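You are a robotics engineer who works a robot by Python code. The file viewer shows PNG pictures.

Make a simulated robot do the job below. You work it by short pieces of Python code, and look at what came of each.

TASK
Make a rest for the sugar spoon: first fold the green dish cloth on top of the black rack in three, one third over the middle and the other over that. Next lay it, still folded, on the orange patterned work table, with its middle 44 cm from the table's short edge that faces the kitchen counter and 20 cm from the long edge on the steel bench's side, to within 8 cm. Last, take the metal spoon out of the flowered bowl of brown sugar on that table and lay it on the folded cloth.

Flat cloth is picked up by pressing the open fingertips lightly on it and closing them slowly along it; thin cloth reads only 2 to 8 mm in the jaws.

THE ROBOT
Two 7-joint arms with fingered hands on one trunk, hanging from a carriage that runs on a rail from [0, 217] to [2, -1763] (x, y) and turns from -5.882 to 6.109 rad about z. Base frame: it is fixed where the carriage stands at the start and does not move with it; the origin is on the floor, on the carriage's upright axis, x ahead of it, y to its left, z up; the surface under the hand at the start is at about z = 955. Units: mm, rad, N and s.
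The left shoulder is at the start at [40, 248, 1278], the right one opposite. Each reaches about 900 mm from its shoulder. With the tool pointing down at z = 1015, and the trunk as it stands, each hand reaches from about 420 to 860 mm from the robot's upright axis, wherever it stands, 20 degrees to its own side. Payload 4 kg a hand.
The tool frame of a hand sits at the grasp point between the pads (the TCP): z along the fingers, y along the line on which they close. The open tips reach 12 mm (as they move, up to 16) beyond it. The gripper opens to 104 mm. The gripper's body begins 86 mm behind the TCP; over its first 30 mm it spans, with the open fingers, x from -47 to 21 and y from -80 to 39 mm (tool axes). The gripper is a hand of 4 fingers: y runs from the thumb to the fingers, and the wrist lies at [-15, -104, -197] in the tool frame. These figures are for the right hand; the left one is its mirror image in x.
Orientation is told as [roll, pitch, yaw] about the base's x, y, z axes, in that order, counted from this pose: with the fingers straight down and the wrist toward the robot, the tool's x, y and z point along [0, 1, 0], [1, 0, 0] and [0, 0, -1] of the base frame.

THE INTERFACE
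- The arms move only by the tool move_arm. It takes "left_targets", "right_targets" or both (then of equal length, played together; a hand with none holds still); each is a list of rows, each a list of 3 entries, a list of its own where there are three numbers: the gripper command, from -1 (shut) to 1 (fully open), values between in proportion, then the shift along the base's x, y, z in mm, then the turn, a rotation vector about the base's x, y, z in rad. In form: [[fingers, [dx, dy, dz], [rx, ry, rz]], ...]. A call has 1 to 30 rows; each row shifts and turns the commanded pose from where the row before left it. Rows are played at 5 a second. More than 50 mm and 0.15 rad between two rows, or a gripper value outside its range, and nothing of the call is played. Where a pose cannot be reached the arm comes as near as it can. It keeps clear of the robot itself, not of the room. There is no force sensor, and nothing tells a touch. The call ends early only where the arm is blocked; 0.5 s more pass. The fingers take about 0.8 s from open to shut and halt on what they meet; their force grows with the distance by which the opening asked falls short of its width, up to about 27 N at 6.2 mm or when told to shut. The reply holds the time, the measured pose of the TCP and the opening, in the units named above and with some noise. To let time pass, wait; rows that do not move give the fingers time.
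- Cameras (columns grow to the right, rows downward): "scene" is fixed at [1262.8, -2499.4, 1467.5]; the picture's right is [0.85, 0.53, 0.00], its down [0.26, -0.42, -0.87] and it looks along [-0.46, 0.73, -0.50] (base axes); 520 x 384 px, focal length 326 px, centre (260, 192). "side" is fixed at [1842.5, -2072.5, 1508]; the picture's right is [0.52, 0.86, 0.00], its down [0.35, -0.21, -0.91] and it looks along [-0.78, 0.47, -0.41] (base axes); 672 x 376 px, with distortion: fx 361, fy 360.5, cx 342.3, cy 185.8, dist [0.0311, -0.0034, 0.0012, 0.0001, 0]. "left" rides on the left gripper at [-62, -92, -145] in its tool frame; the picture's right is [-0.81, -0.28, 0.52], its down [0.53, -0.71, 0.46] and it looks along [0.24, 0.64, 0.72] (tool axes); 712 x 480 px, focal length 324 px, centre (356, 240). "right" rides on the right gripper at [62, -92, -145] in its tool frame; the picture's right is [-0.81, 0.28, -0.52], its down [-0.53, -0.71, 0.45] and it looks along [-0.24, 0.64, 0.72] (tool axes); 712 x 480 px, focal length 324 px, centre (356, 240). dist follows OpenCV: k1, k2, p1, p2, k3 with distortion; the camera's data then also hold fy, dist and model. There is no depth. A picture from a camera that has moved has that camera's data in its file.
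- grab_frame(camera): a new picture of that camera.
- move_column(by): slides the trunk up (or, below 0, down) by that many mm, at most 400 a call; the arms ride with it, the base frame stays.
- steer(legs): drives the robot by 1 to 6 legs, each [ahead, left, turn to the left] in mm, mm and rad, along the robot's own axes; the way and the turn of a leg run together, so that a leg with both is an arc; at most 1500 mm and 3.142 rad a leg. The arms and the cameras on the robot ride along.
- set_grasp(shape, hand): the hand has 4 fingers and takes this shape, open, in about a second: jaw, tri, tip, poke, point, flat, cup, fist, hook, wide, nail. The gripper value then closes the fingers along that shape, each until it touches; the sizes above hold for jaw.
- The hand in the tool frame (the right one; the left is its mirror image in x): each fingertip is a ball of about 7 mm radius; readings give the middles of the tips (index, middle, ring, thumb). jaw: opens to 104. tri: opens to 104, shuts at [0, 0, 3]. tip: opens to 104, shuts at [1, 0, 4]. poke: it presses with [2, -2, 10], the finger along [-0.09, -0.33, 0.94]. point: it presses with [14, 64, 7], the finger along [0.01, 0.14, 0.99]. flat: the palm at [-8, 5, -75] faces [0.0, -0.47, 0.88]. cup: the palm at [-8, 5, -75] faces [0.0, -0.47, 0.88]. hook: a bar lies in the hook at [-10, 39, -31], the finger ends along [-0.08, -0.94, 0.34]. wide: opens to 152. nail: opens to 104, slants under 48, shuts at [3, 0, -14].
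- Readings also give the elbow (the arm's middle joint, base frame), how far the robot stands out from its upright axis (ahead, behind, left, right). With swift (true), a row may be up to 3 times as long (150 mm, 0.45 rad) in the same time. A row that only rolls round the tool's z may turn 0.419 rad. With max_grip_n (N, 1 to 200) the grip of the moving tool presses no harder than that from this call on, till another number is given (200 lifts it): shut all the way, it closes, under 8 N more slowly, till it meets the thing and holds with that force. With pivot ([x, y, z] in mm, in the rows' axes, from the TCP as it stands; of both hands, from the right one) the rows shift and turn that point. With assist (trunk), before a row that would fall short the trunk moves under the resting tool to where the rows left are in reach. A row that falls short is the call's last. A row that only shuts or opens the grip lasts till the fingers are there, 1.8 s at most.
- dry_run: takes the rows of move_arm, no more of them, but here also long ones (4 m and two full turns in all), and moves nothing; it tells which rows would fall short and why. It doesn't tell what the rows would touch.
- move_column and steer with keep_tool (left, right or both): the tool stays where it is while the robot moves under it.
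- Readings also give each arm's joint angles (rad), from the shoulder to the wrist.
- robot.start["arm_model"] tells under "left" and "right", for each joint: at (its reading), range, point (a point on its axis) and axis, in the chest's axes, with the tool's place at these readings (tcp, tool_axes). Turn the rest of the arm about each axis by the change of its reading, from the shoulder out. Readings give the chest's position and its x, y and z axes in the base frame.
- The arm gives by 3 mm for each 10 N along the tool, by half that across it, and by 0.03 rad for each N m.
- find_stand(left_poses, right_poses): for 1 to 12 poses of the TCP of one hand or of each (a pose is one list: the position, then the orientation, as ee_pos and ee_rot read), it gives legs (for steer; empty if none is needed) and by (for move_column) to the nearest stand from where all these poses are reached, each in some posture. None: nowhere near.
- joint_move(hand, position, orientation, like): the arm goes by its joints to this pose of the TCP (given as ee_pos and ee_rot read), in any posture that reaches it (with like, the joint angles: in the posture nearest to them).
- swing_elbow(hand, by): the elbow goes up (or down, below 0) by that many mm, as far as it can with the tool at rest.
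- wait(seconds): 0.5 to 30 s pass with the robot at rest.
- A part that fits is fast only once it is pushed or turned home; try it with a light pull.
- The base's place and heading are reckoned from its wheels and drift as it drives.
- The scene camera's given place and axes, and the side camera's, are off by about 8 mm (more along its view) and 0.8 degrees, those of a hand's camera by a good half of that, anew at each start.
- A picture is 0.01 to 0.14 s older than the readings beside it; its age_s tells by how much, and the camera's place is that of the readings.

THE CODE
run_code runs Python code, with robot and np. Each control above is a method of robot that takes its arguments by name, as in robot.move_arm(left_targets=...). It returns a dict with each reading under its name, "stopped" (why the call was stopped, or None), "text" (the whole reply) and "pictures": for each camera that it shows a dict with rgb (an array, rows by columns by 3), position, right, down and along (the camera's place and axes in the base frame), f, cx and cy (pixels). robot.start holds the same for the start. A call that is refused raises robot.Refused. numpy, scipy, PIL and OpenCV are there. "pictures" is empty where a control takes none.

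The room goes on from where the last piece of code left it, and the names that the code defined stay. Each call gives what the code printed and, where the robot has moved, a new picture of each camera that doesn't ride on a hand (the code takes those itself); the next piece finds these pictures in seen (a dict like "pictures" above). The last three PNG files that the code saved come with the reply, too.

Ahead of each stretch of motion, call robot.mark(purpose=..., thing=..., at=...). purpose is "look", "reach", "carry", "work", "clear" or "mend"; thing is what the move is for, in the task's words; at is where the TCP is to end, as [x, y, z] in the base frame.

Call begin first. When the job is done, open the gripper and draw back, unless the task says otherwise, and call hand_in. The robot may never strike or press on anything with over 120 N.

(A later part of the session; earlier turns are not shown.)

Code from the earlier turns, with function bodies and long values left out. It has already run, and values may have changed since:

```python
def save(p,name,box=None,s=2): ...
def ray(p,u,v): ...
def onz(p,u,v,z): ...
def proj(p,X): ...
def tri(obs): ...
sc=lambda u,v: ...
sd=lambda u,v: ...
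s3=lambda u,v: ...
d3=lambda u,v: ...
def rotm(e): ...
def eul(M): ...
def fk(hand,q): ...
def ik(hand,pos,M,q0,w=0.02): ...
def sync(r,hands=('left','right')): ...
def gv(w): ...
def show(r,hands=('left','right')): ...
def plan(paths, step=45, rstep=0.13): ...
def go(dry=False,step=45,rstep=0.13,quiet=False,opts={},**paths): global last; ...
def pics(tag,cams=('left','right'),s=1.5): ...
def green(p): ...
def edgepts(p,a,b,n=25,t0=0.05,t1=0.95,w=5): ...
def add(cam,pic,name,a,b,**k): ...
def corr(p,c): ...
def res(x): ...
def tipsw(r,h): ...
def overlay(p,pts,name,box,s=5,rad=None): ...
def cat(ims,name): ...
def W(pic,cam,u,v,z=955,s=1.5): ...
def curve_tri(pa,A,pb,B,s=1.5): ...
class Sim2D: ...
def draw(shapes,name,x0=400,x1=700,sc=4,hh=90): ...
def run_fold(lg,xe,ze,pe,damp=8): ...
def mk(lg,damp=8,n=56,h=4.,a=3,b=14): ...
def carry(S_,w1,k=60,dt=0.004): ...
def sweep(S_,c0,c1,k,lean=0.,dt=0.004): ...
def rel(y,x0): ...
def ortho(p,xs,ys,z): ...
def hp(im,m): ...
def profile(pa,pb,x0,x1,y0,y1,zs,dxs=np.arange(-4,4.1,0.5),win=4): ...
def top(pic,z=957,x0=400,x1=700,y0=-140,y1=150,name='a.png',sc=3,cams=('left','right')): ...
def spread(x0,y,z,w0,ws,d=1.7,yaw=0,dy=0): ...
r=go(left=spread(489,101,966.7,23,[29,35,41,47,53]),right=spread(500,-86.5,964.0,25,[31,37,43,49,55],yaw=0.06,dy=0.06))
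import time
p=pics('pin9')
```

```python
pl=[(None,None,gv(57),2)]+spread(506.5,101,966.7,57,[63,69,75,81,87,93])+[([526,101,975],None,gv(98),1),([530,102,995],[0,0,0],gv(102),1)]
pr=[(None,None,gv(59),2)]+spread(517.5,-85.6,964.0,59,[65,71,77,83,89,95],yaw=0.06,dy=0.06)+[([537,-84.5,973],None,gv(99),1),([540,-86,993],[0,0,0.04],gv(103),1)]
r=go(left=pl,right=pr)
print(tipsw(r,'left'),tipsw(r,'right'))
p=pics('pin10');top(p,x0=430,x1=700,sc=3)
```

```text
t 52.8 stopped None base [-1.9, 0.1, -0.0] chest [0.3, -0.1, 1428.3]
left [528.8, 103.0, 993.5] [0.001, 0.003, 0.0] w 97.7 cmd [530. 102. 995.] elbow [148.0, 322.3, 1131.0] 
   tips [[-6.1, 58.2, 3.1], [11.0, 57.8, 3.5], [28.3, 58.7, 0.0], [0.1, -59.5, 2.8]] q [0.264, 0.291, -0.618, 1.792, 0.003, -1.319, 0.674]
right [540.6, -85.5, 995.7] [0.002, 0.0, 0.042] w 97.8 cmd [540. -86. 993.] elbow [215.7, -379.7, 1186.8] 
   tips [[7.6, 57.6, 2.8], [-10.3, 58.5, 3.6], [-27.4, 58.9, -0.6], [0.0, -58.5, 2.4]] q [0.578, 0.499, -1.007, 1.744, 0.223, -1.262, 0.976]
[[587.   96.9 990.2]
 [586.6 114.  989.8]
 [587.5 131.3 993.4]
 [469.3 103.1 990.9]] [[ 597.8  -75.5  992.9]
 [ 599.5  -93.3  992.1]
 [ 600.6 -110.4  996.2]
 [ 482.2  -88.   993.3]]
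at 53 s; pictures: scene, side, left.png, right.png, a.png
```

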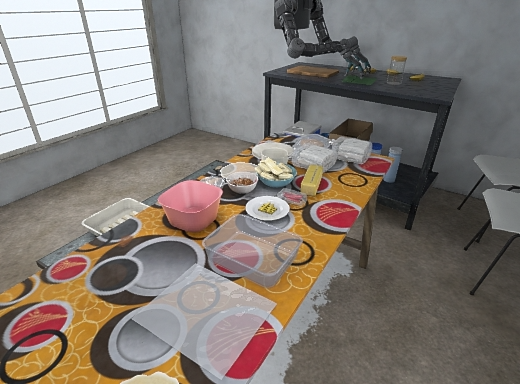

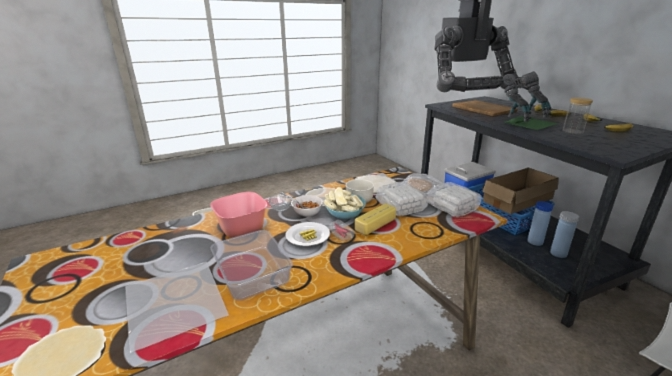

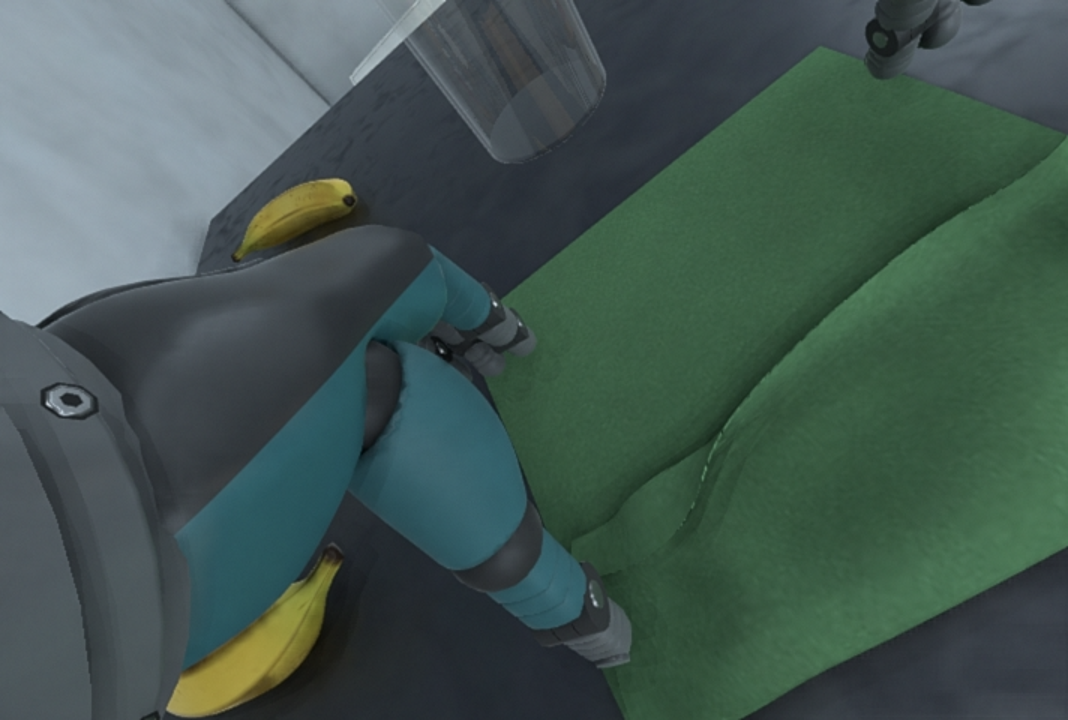

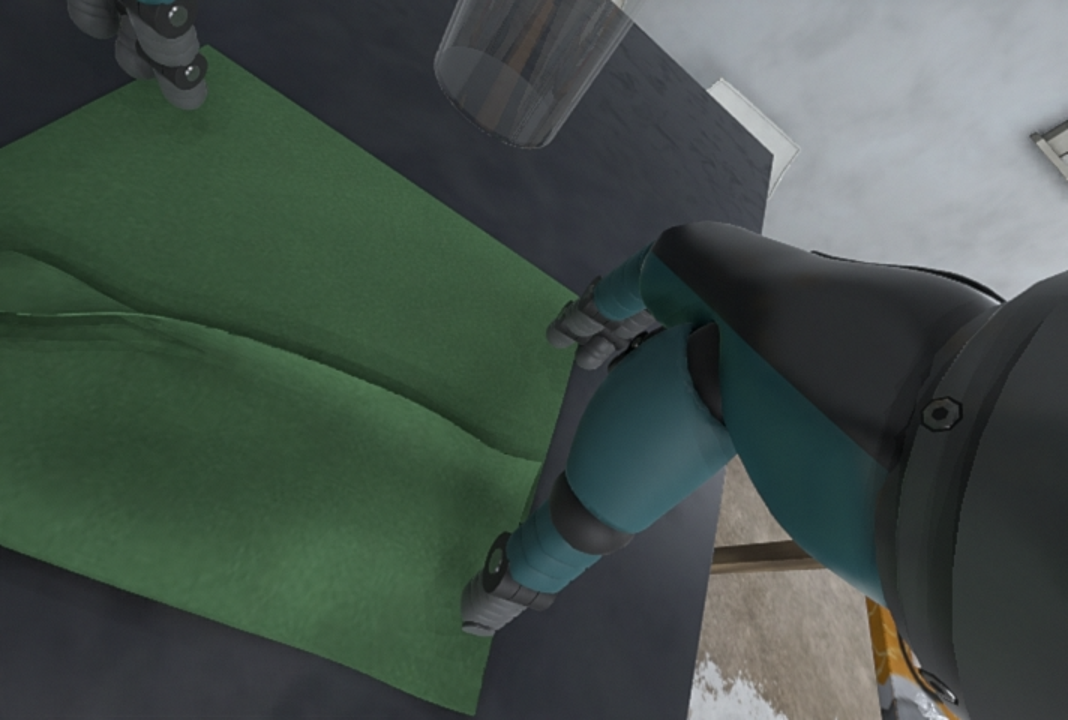

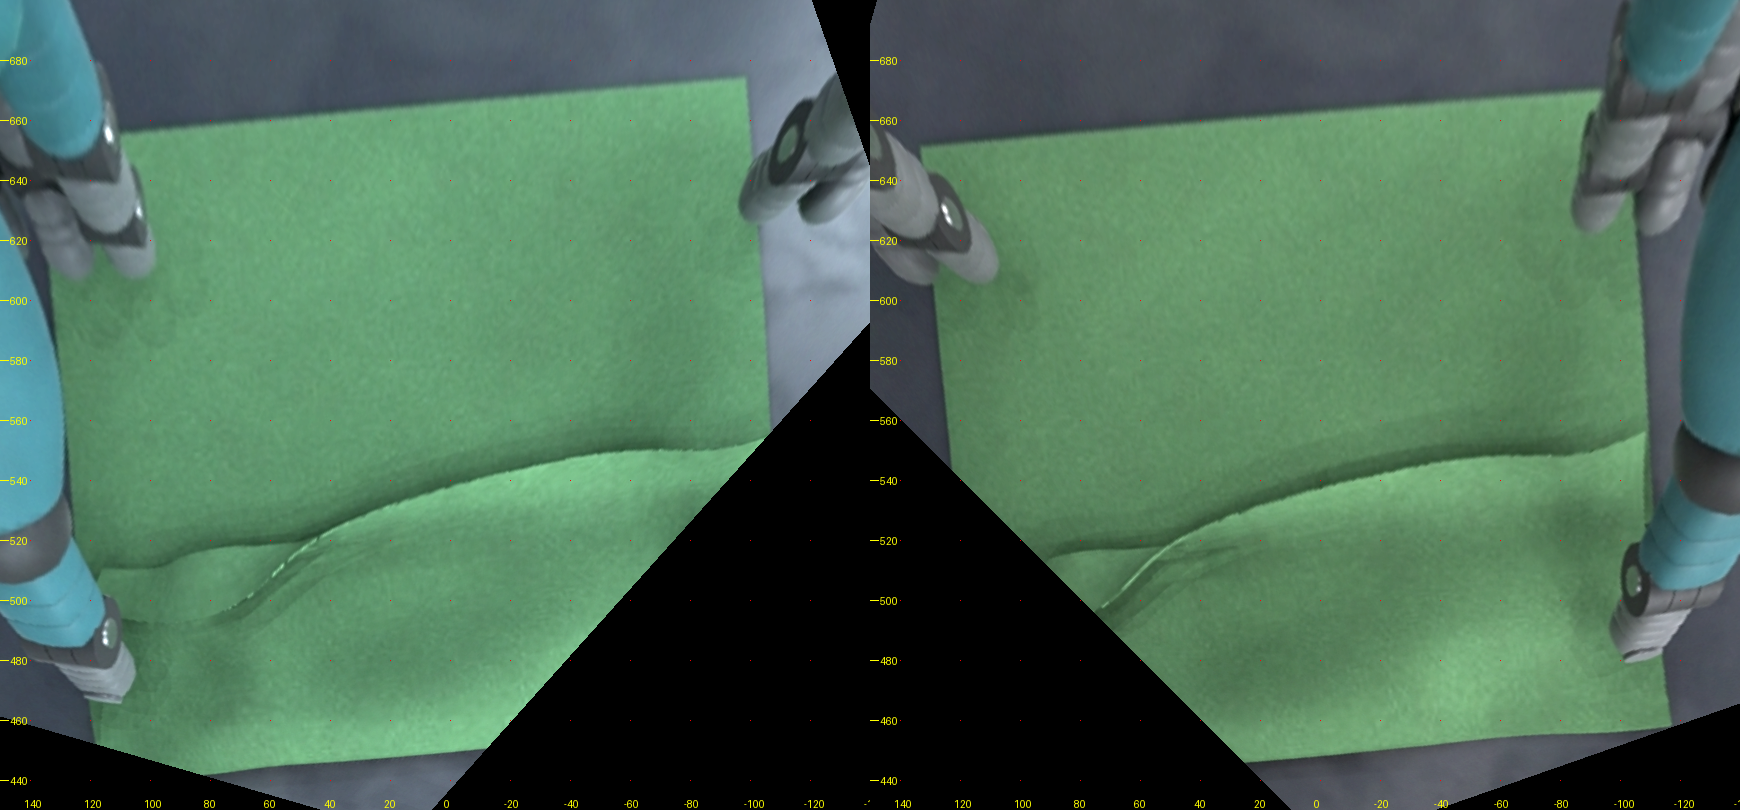

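```python
p=pics('pin11');top(p,x0=420,x1=690,sc=3)
save(p['left'],'b.png',box=(350,240,560,440),s=6)
```

```text
at 53 s; pictures: right.png, a.png, b.png
```

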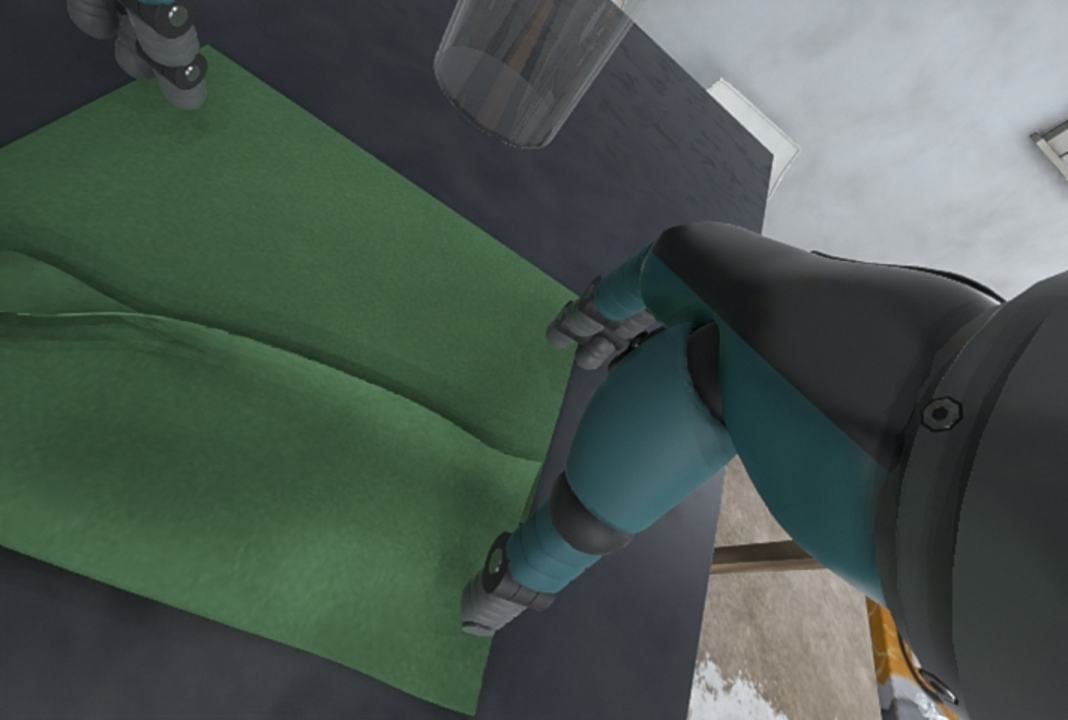

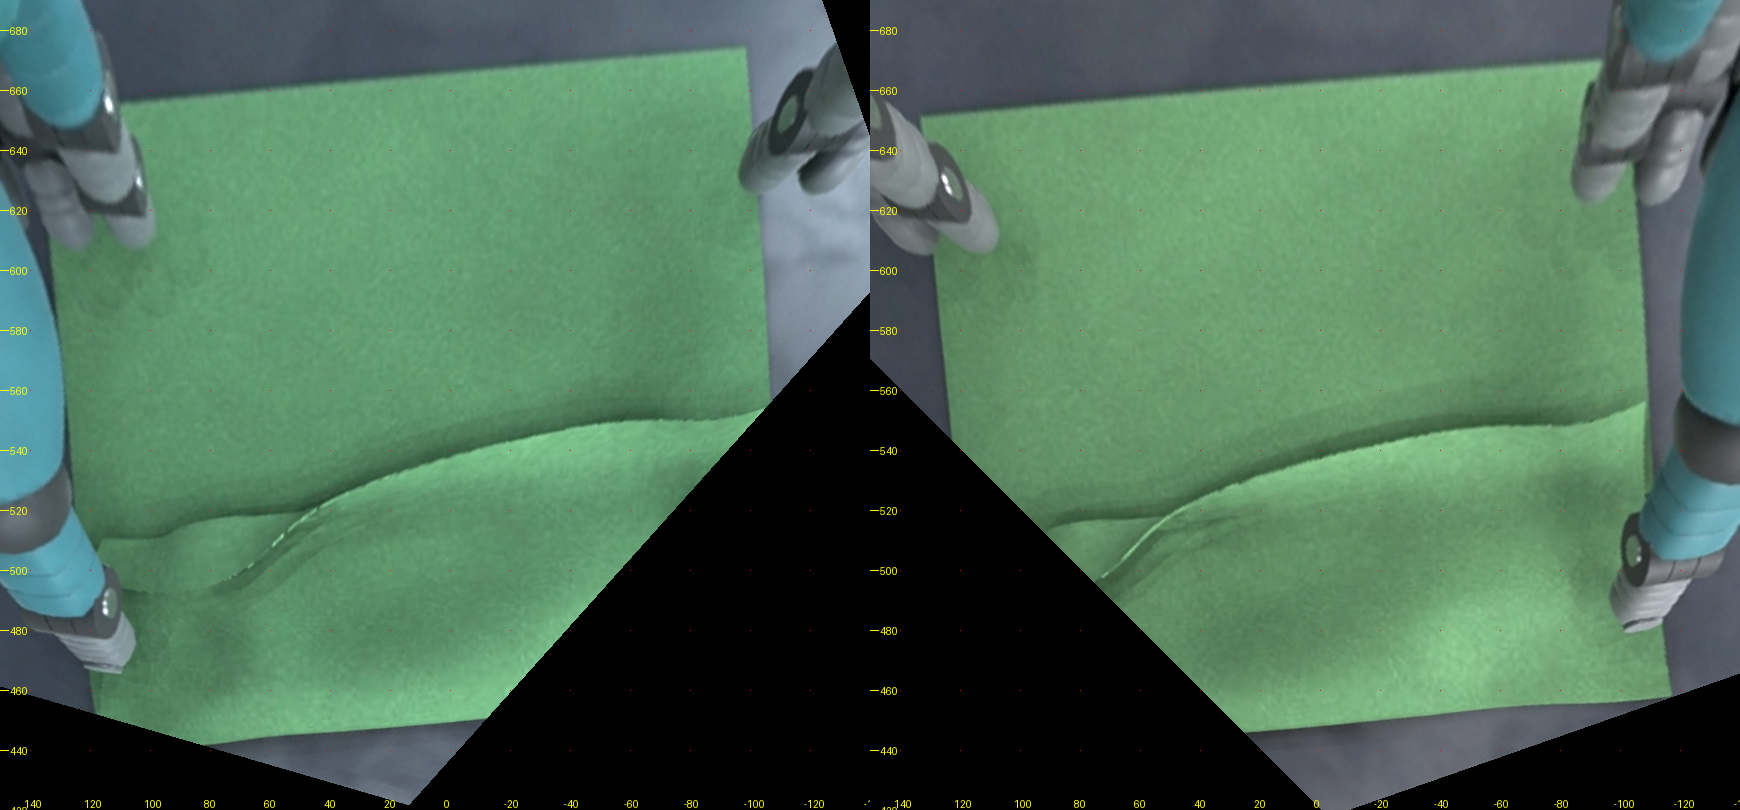

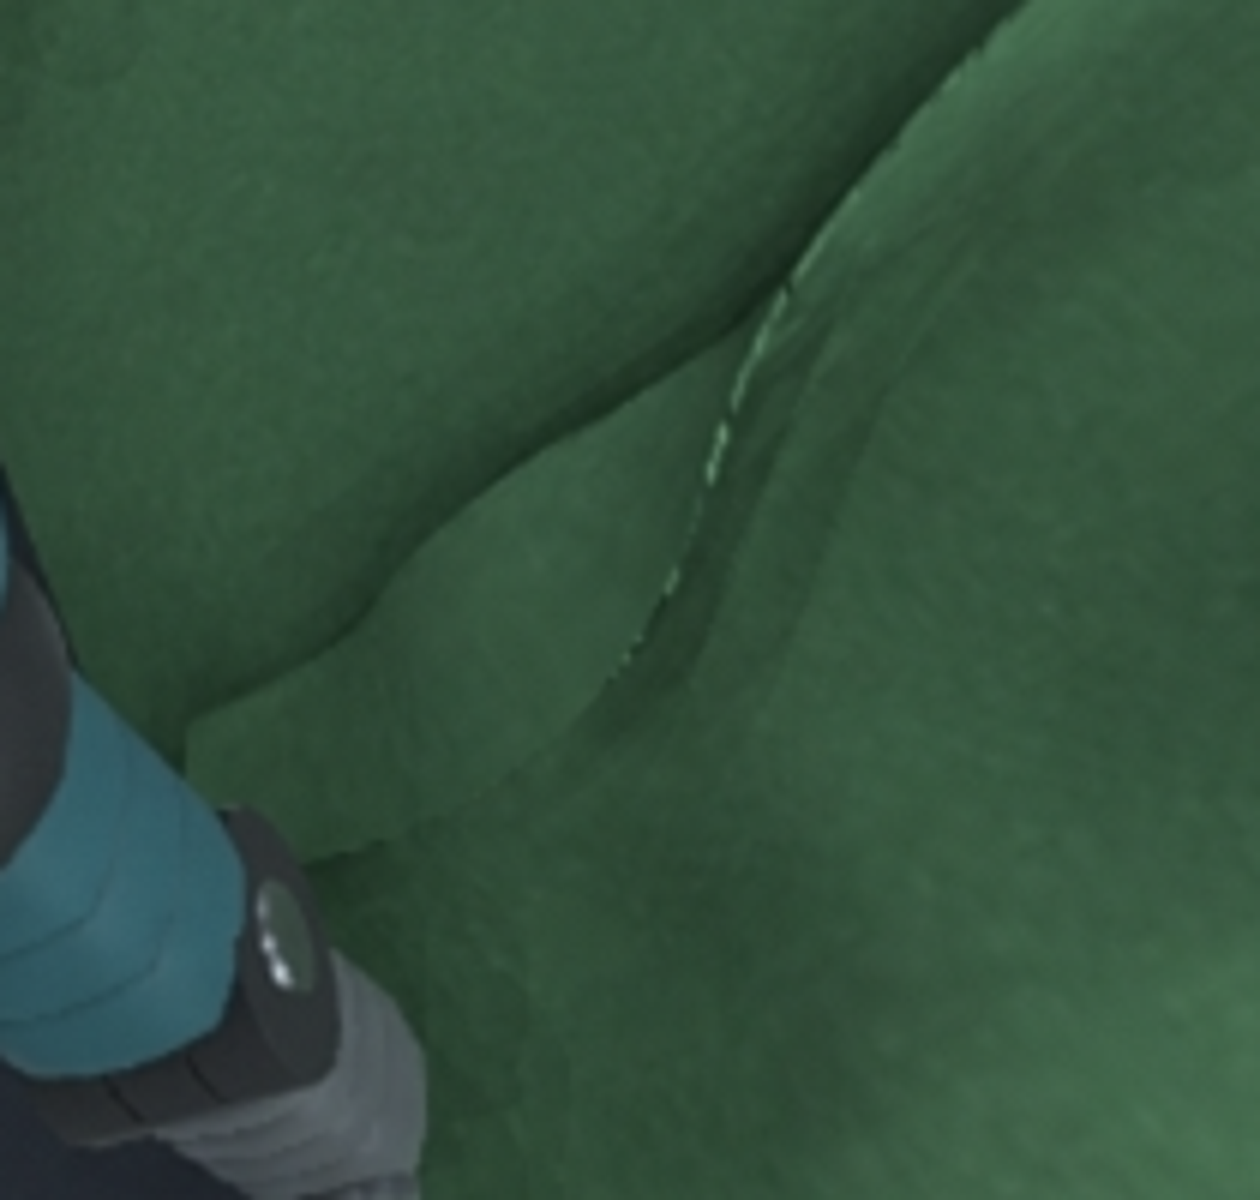

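```python
def tcp_for(tip,e,off):
    return np.array(tip,float)-rotm(e)@np.array(off,float)
eL=[0,-0.14,-0.1];thL=[0,-59,2.5]
pl=[([532,100,998],[0,-0.05,0],None,2),(tcp_for([492,40,990],eL,thL),eL,None,2),(tcp_for([492,38,969.5],eL,thL),eL,None,2)]
pr=[([610,-84,992],[0,-0.015,0.1],gv(50),2),([642,-82,978],[0,-0.015,0.11],gv(32),2),([642,-82,964.5],None,None,2)]
pl2=[(tcp_for(t,eL,thL),eL,None,n) for t,n in [([516,52,968.5],3),([522,80,968.5],3),([526,122,968.5],4),([540,128,995],2)]]
robot.mark(purpose='mend',thing='green dish cloth, turned-back corner',at=[float(v) for v in pl2[-1][0]])
go(left=pl+pl2,right=pr+[(None,None,None)]*4,dry=True)
```

```text
18 rows: every row is in reach
left fingertips at the last pose, as now bent (base frame): [[653.0, 111.0, 1009.0], [655.0, 128.0, 1008.0], [657.0, 145.0, 1012.0], [539.0, 129.0, 995.0]]
right fingertips at the last pose, as now bent (base frame): [[700.0, -69.0, 964.0], [702.0, -87.0, 963.0], [705.0, -103.0, 967.0], [584.0, -88.0, 963.0]]
at 53 s; pictures: scene, side
```

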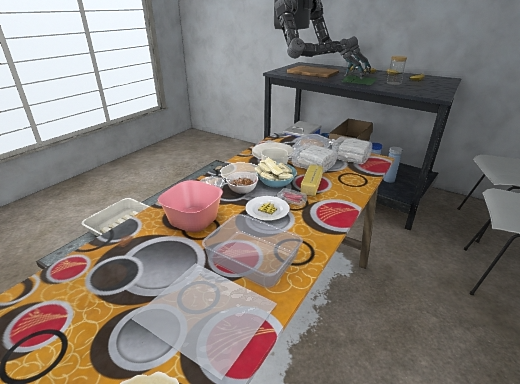

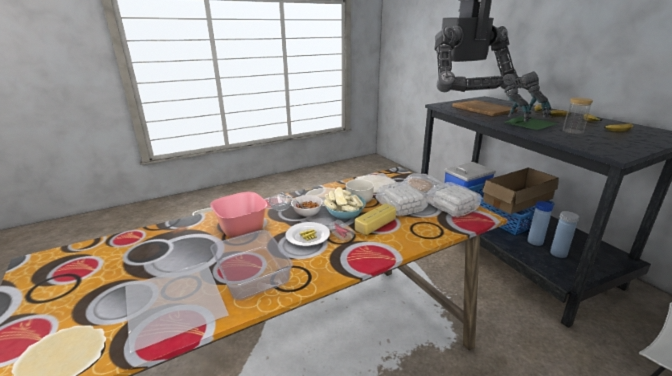

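```python
r=go(left=pl,right=pr)
print(tipsw(r,'left'),tipsw(r,'right'))
p=pics('ear1')
```

```text
t 54.5 stopped None base [-1.9, 0.1, -0.0] chest [0.8, -0.1, 1428.4]
left [548.7, 33.3, 977.2] [-0.001, -0.131, -0.1] w 97.8 cmd [549.8  32.2 980.2] elbow [166.0, 300.7, 1131.3] 
   tips [[-6.1, 58.2, 3.1], [11.0, 57.8, 3.5], [28.3, 58.7, 0.0], [0.1, -59.5, 2.8]] q [0.333, 0.236, -0.784, 1.656, -0.115, -1.133, 0.773]
right [644.1, -81.3, 967.7] [0.002, -0.016, 0.113] w 32.1 cmd [642.  -82.  964.5] elbow [263.0, -327.0, 1207.8] 
   tips [[5.2, 22.9, 3.7], [-11.5, 24.0, 4.2], [-28.5, 24.1, 0.5], [-0.2, -23.7, 3.2]] q [0.74, 0.326, -1.012, 1.269, 0.333, -0.995, 0.77]
[[605.9  21.4 981.7]
 [607.3  38.5 981.3]
 [609.4  55.6 984.8]
 [490.4  39.2 966.7]] [[ 666.3  -73.5  964.4]
 [ 669.3  -90.   963.9]
 [ 671.3 -106.9  967.5]
 [ 620.6  -84.2  964.1]]
at 55 s; pictures: scene, side, left.png, right.png
```

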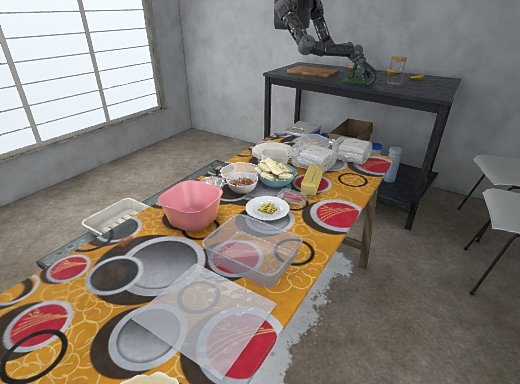

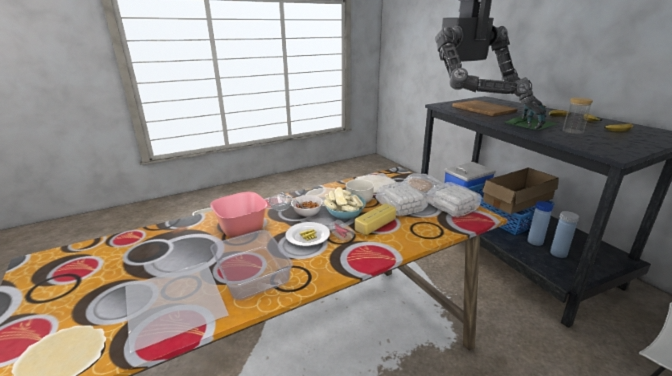

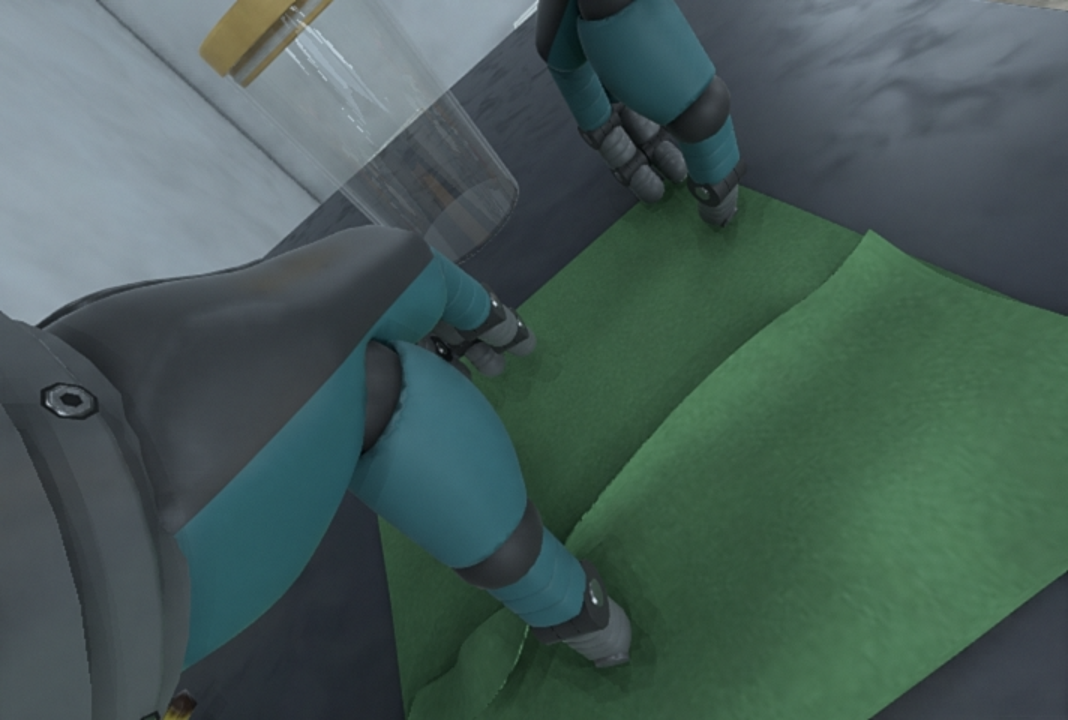

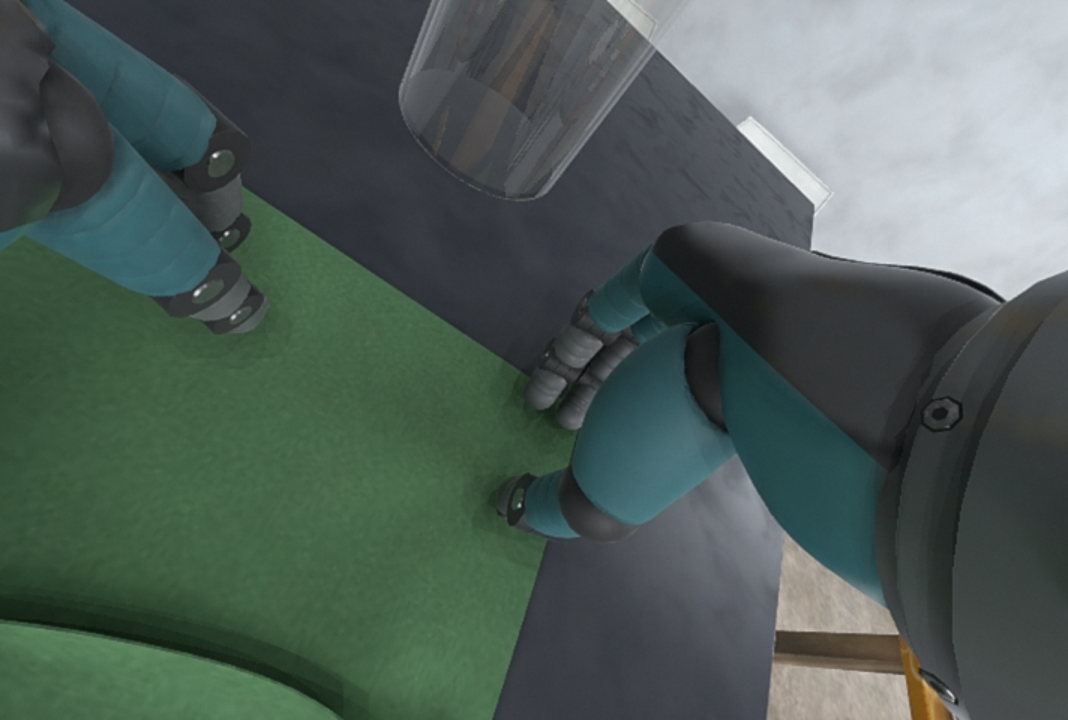

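```python
pl2=[(tcp_for(t,eL,thL),eL,None,n) for t,n in [([516,52,970],3),([523,80,969.5],3),([527,122,969],4),([545,126,992],2)]]
r=go(left=pl2)
print(tipsw(r,'left'),tipsw(r,'right'))
p=pics('ear2');top(p,x0=420,x1=690,sc=3)
```

```text
t 57.5 stopped None base [-1.9, 0.1, -0.0] chest [0.8, -0.1, 1428.3]
left [601.2, 120.1, 1002.3] [-0.001, -0.131, -0.1] w 97.8 cmd [ 602.8  120.2 1002.7] elbow [184.4, 346.8, 1156.1] 
   tips [[-6.1, 58.2, 3.1], [11.0, 57.8, 3.5], [28.3, 58.7, 0.0], [0.1, -59.5, 2.8]] q [0.414, 0.38, -0.679, 1.637, 0.113, -1.073, 0.642]
[[ 658.4  108.2 1006.8]
 [ 659.8  125.3 1006.4]
 [ 661.9  142.4 1009.9]
 [ 542.9  126.   991.8]] [[ 666.9  -72.6  963.7]
 [ 669.1  -90.1  964. ]
 [ 671.1 -107.   967.6]
 [ 620.4  -84.3  964.2]]
at 57 s; pictures: scene, side, left.png, right.png, a.png
```

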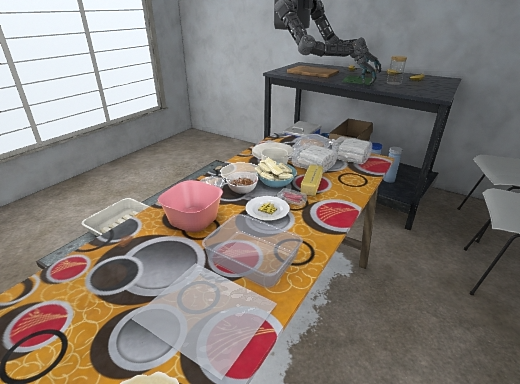

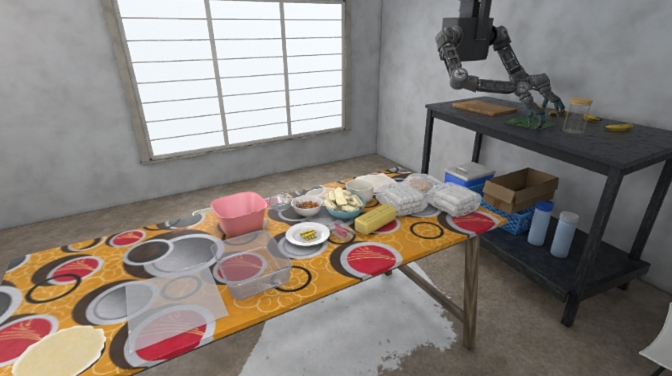

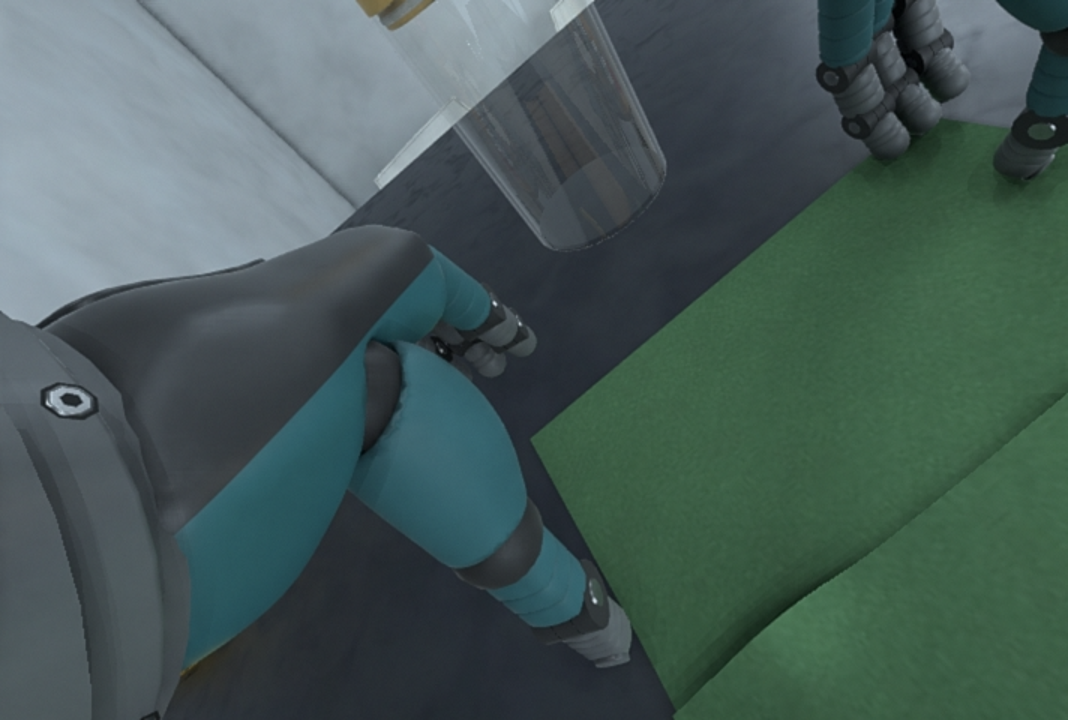

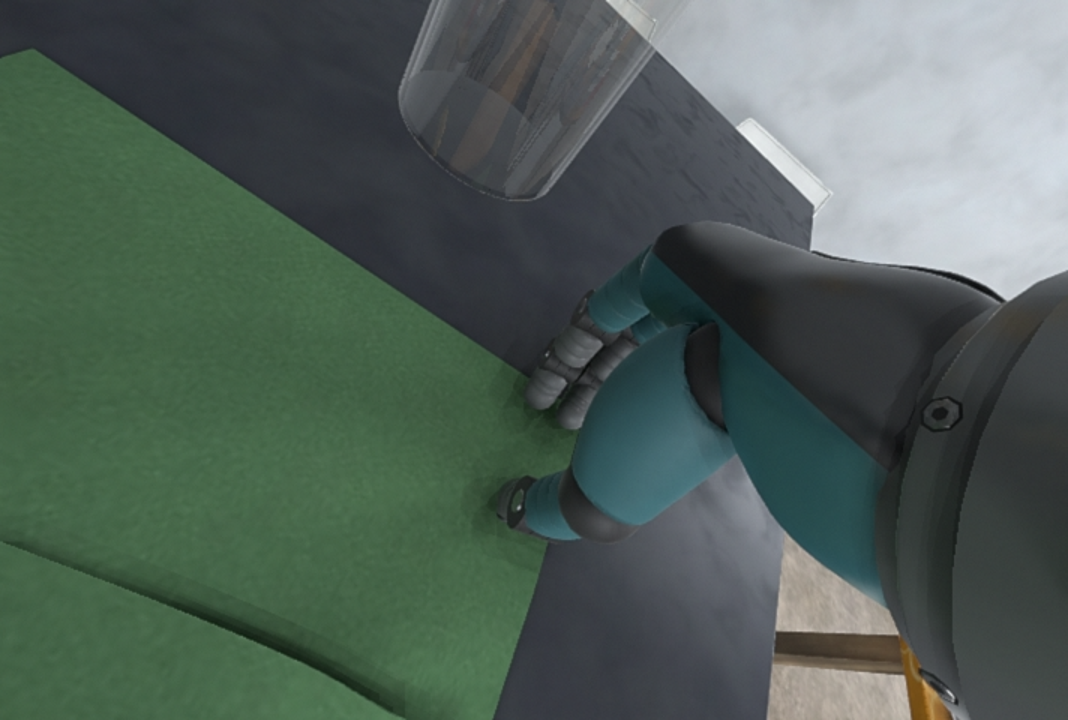

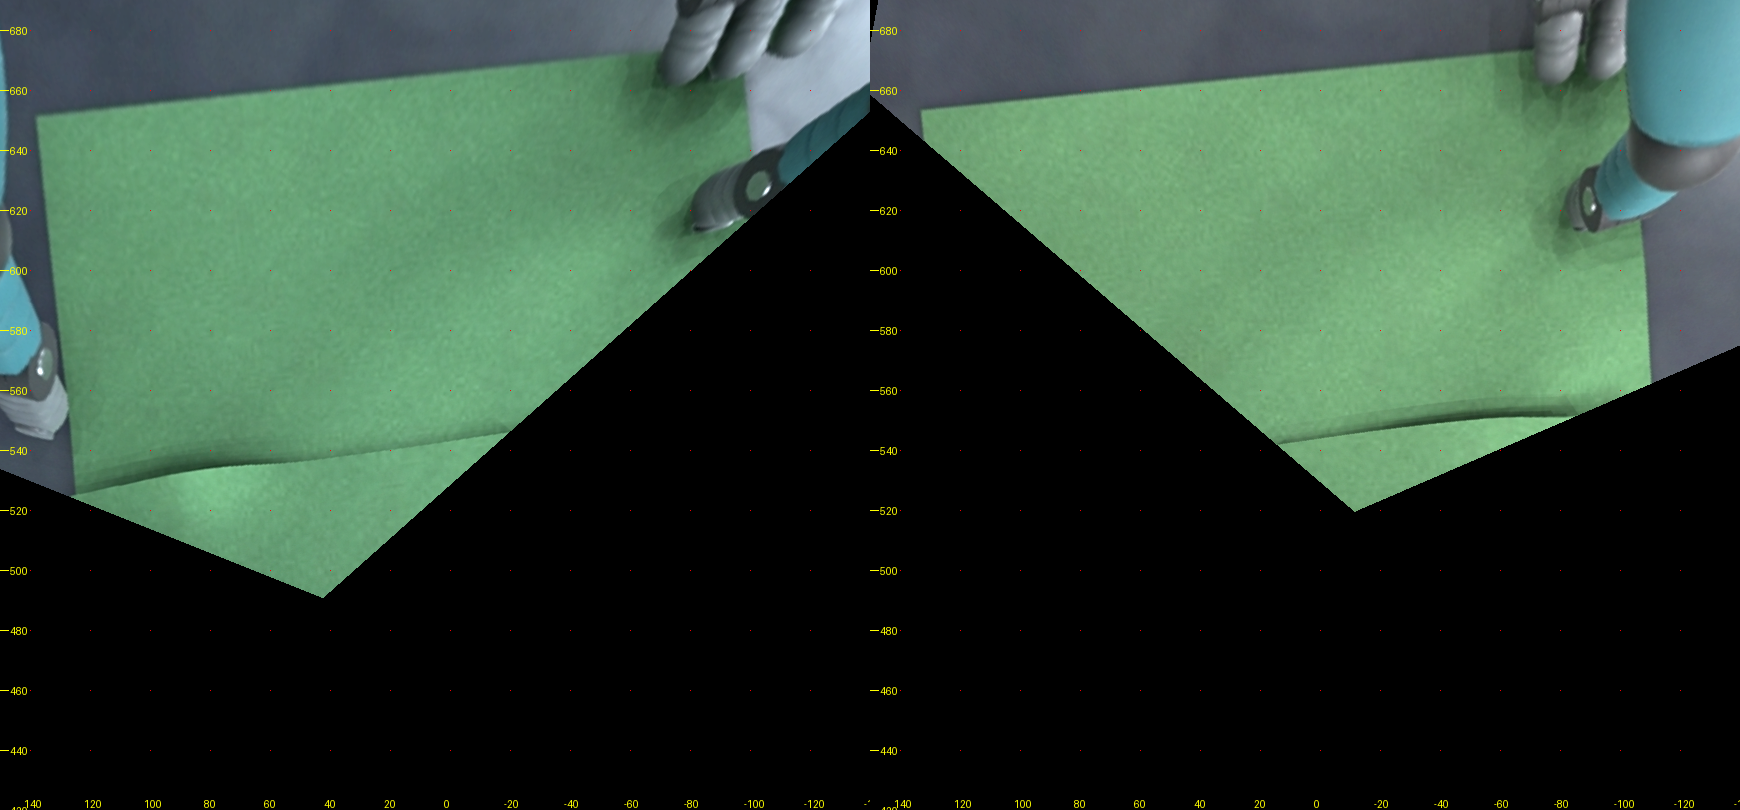

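```python
robot.mark(purpose='reach',thing='green dish cloth, far edge',at=[625,110,967])
pl=[([625,110,980],[0,-0.025,0.07],gv(34),3),(None,None,gv(34),1),([625,110,967],None,None,2)]
r=go(left=pl)
print(tipsw(r,'left'),tipsw(r,'right'))
p=pics('touch5');top(p,x0=520,x1=700,sc=3)
```

```text
t 59.1 stopped None base [-1.9, 0.1, -0.0] chest [1.1, 0.0, 1428.4]
left [626.9, 111.5, 967.5] [-0.001, -0.019, 0.068] w 32.0 cmd [625. 110. 967.] elbow [214.4, 301.8, 1158.5] 
   tips [[-6.1, 22.4, 3.8], [10.7, 22.8, 4.4], [28.3, 24.8, -0.2], [-0.1, -21.5, 2.1]] q [0.501, 0.229, -0.674, 1.382, 0.047, -1.138, 0.735]
[[649.7 106.9 964.1]
 [649.  123.7 963.5]
 [649.7 141.4 968.1]
 [605.5 109.9 965. ]] [[ 666.   -71.7  965.9]
 [ 668.2  -89.2  966.2]
 [ 670.2 -106.1  969.8]
 [ 619.3  -83.2  965.3]]
at 59 s; pictures: scene, side, left.png, right.png, a.png
```

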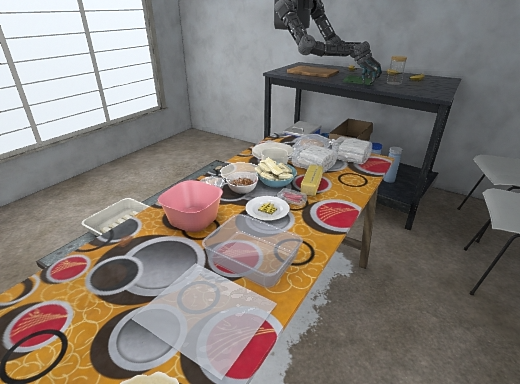

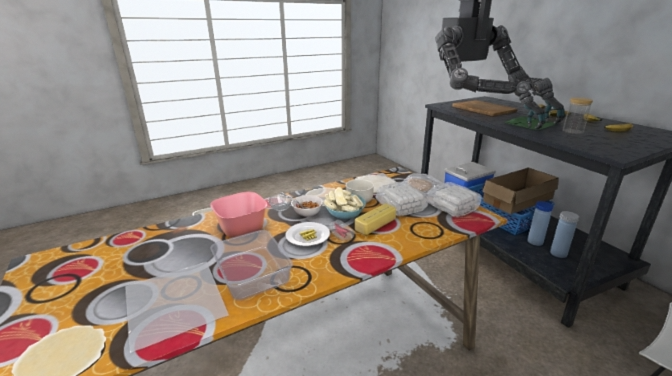

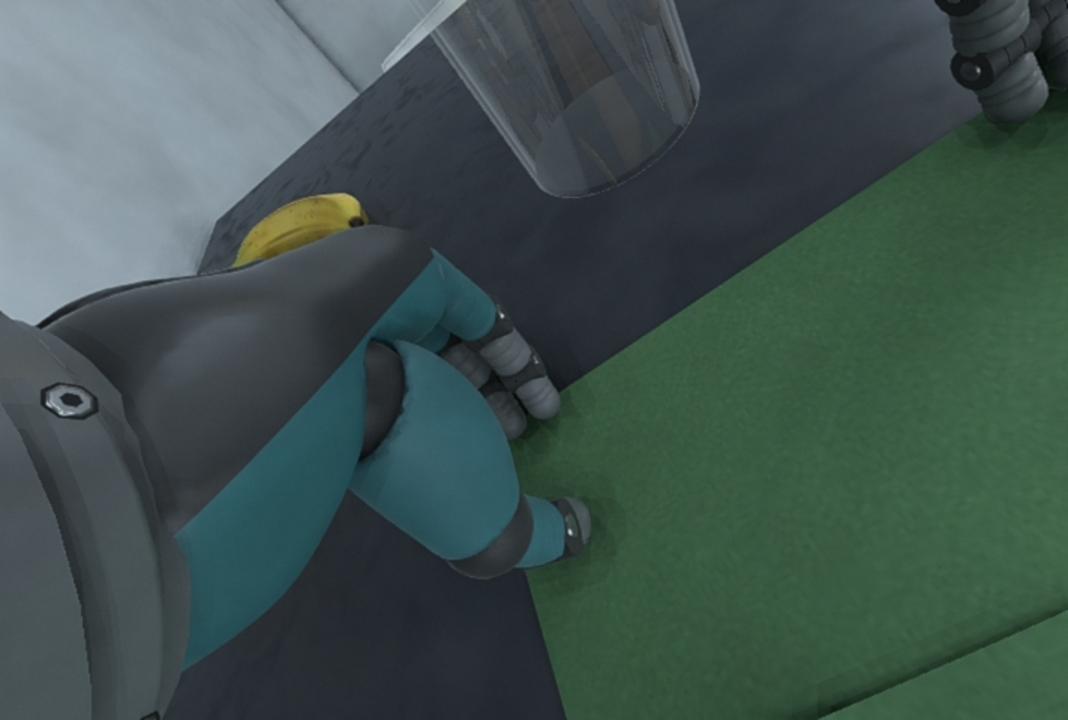

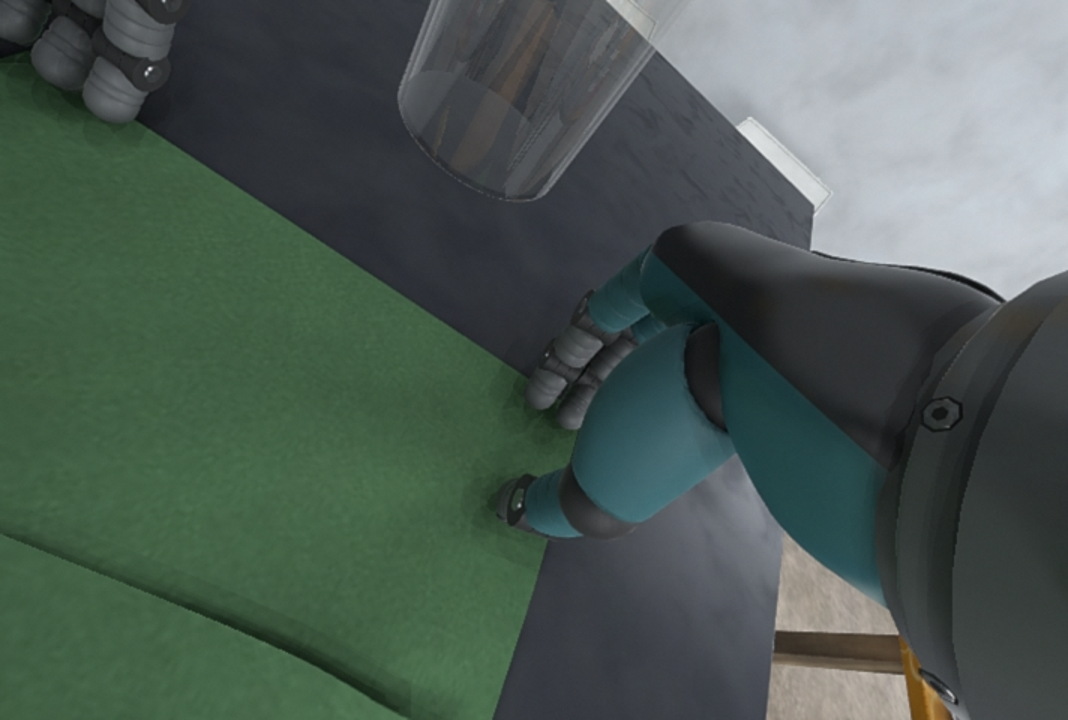

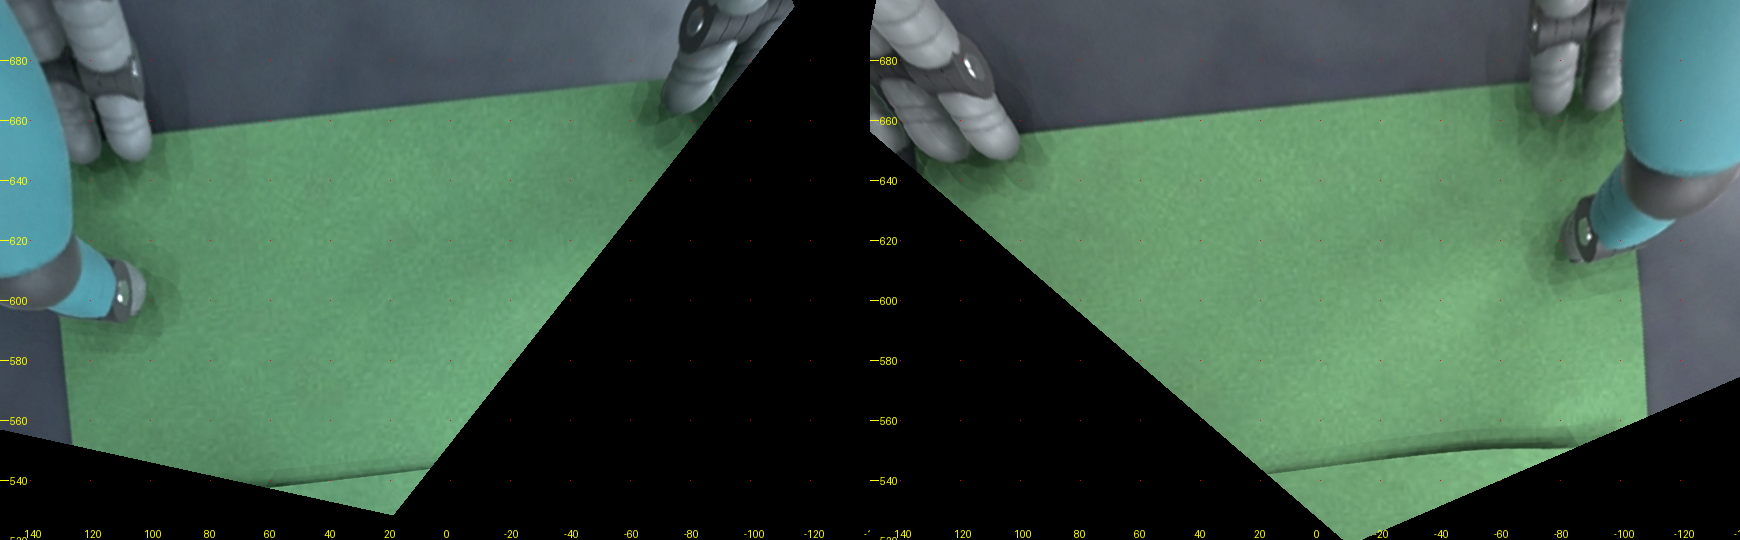

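```python
robot.mark(purpose='reach',thing='green dish cloth, far edge',at=[641,111,967])
r=go(left=[([641,111,966.5],[0,-0.035,0.07],-1,6),(None,None,-1,2)],right=[([658,-80.3,964.3],[0,-0.025,0.11],-1,6),(None,None,-1,2)],opts={'max_grip_n':14})
print(tipsw(r,'left'),tipsw(r,'right'))
p=pics('pinch5');top(p,x0=520,x1=700,sc=3)
```

```text
t 61.4 stopped None base [-1.9, 0.1, -0.0] chest [0.9, 0.0, 1428.3]
left [642.1, 110.4, 968.4] [-0.005, -0.032, 0.068] w 0.2 cmd [641.  111.  966.5] elbow [223.9, 298.2, 1165.7] 
   tips [[-5.6, 1.6, 3.2], [11.1, 1.1, 4.0], [27.9, 0.2, 0.9], [0.9, -7.5, 3.6]] q [0.534, 0.209, -0.668, 1.323, 0.051, -1.107, 0.724]
right [660.7, -79.1, 969.8] [0.0, -0.024, 0.114] w 0.3 cmd [658.  -80.3 964.3] elbow [272.7, -317.2, 1210.2] 
   tips [[5.9, 1.8, 3.7], [-10.6, 1.1, 5.2], [-27.9, -0.8, 1.2], [-1.0, -7.6, 4.6]] q [0.77, 0.288, -1.009, 1.19, 0.339, -0.963, 0.745]
[[644.2 104.9 965.3]
 [642.6 121.5 964.4]
 [640.4 138.2 967.4]
 [634.7 110.8 964.6]] [[ 661.9  -73.   966.1]
 [ 663.1  -89.5  964.6]
 [ 663.1 -106.9  968.6]
 [ 653.4  -80.9  965. ]]
at 63 s; pictures: scene, side, left.png, right.png, a.png
```

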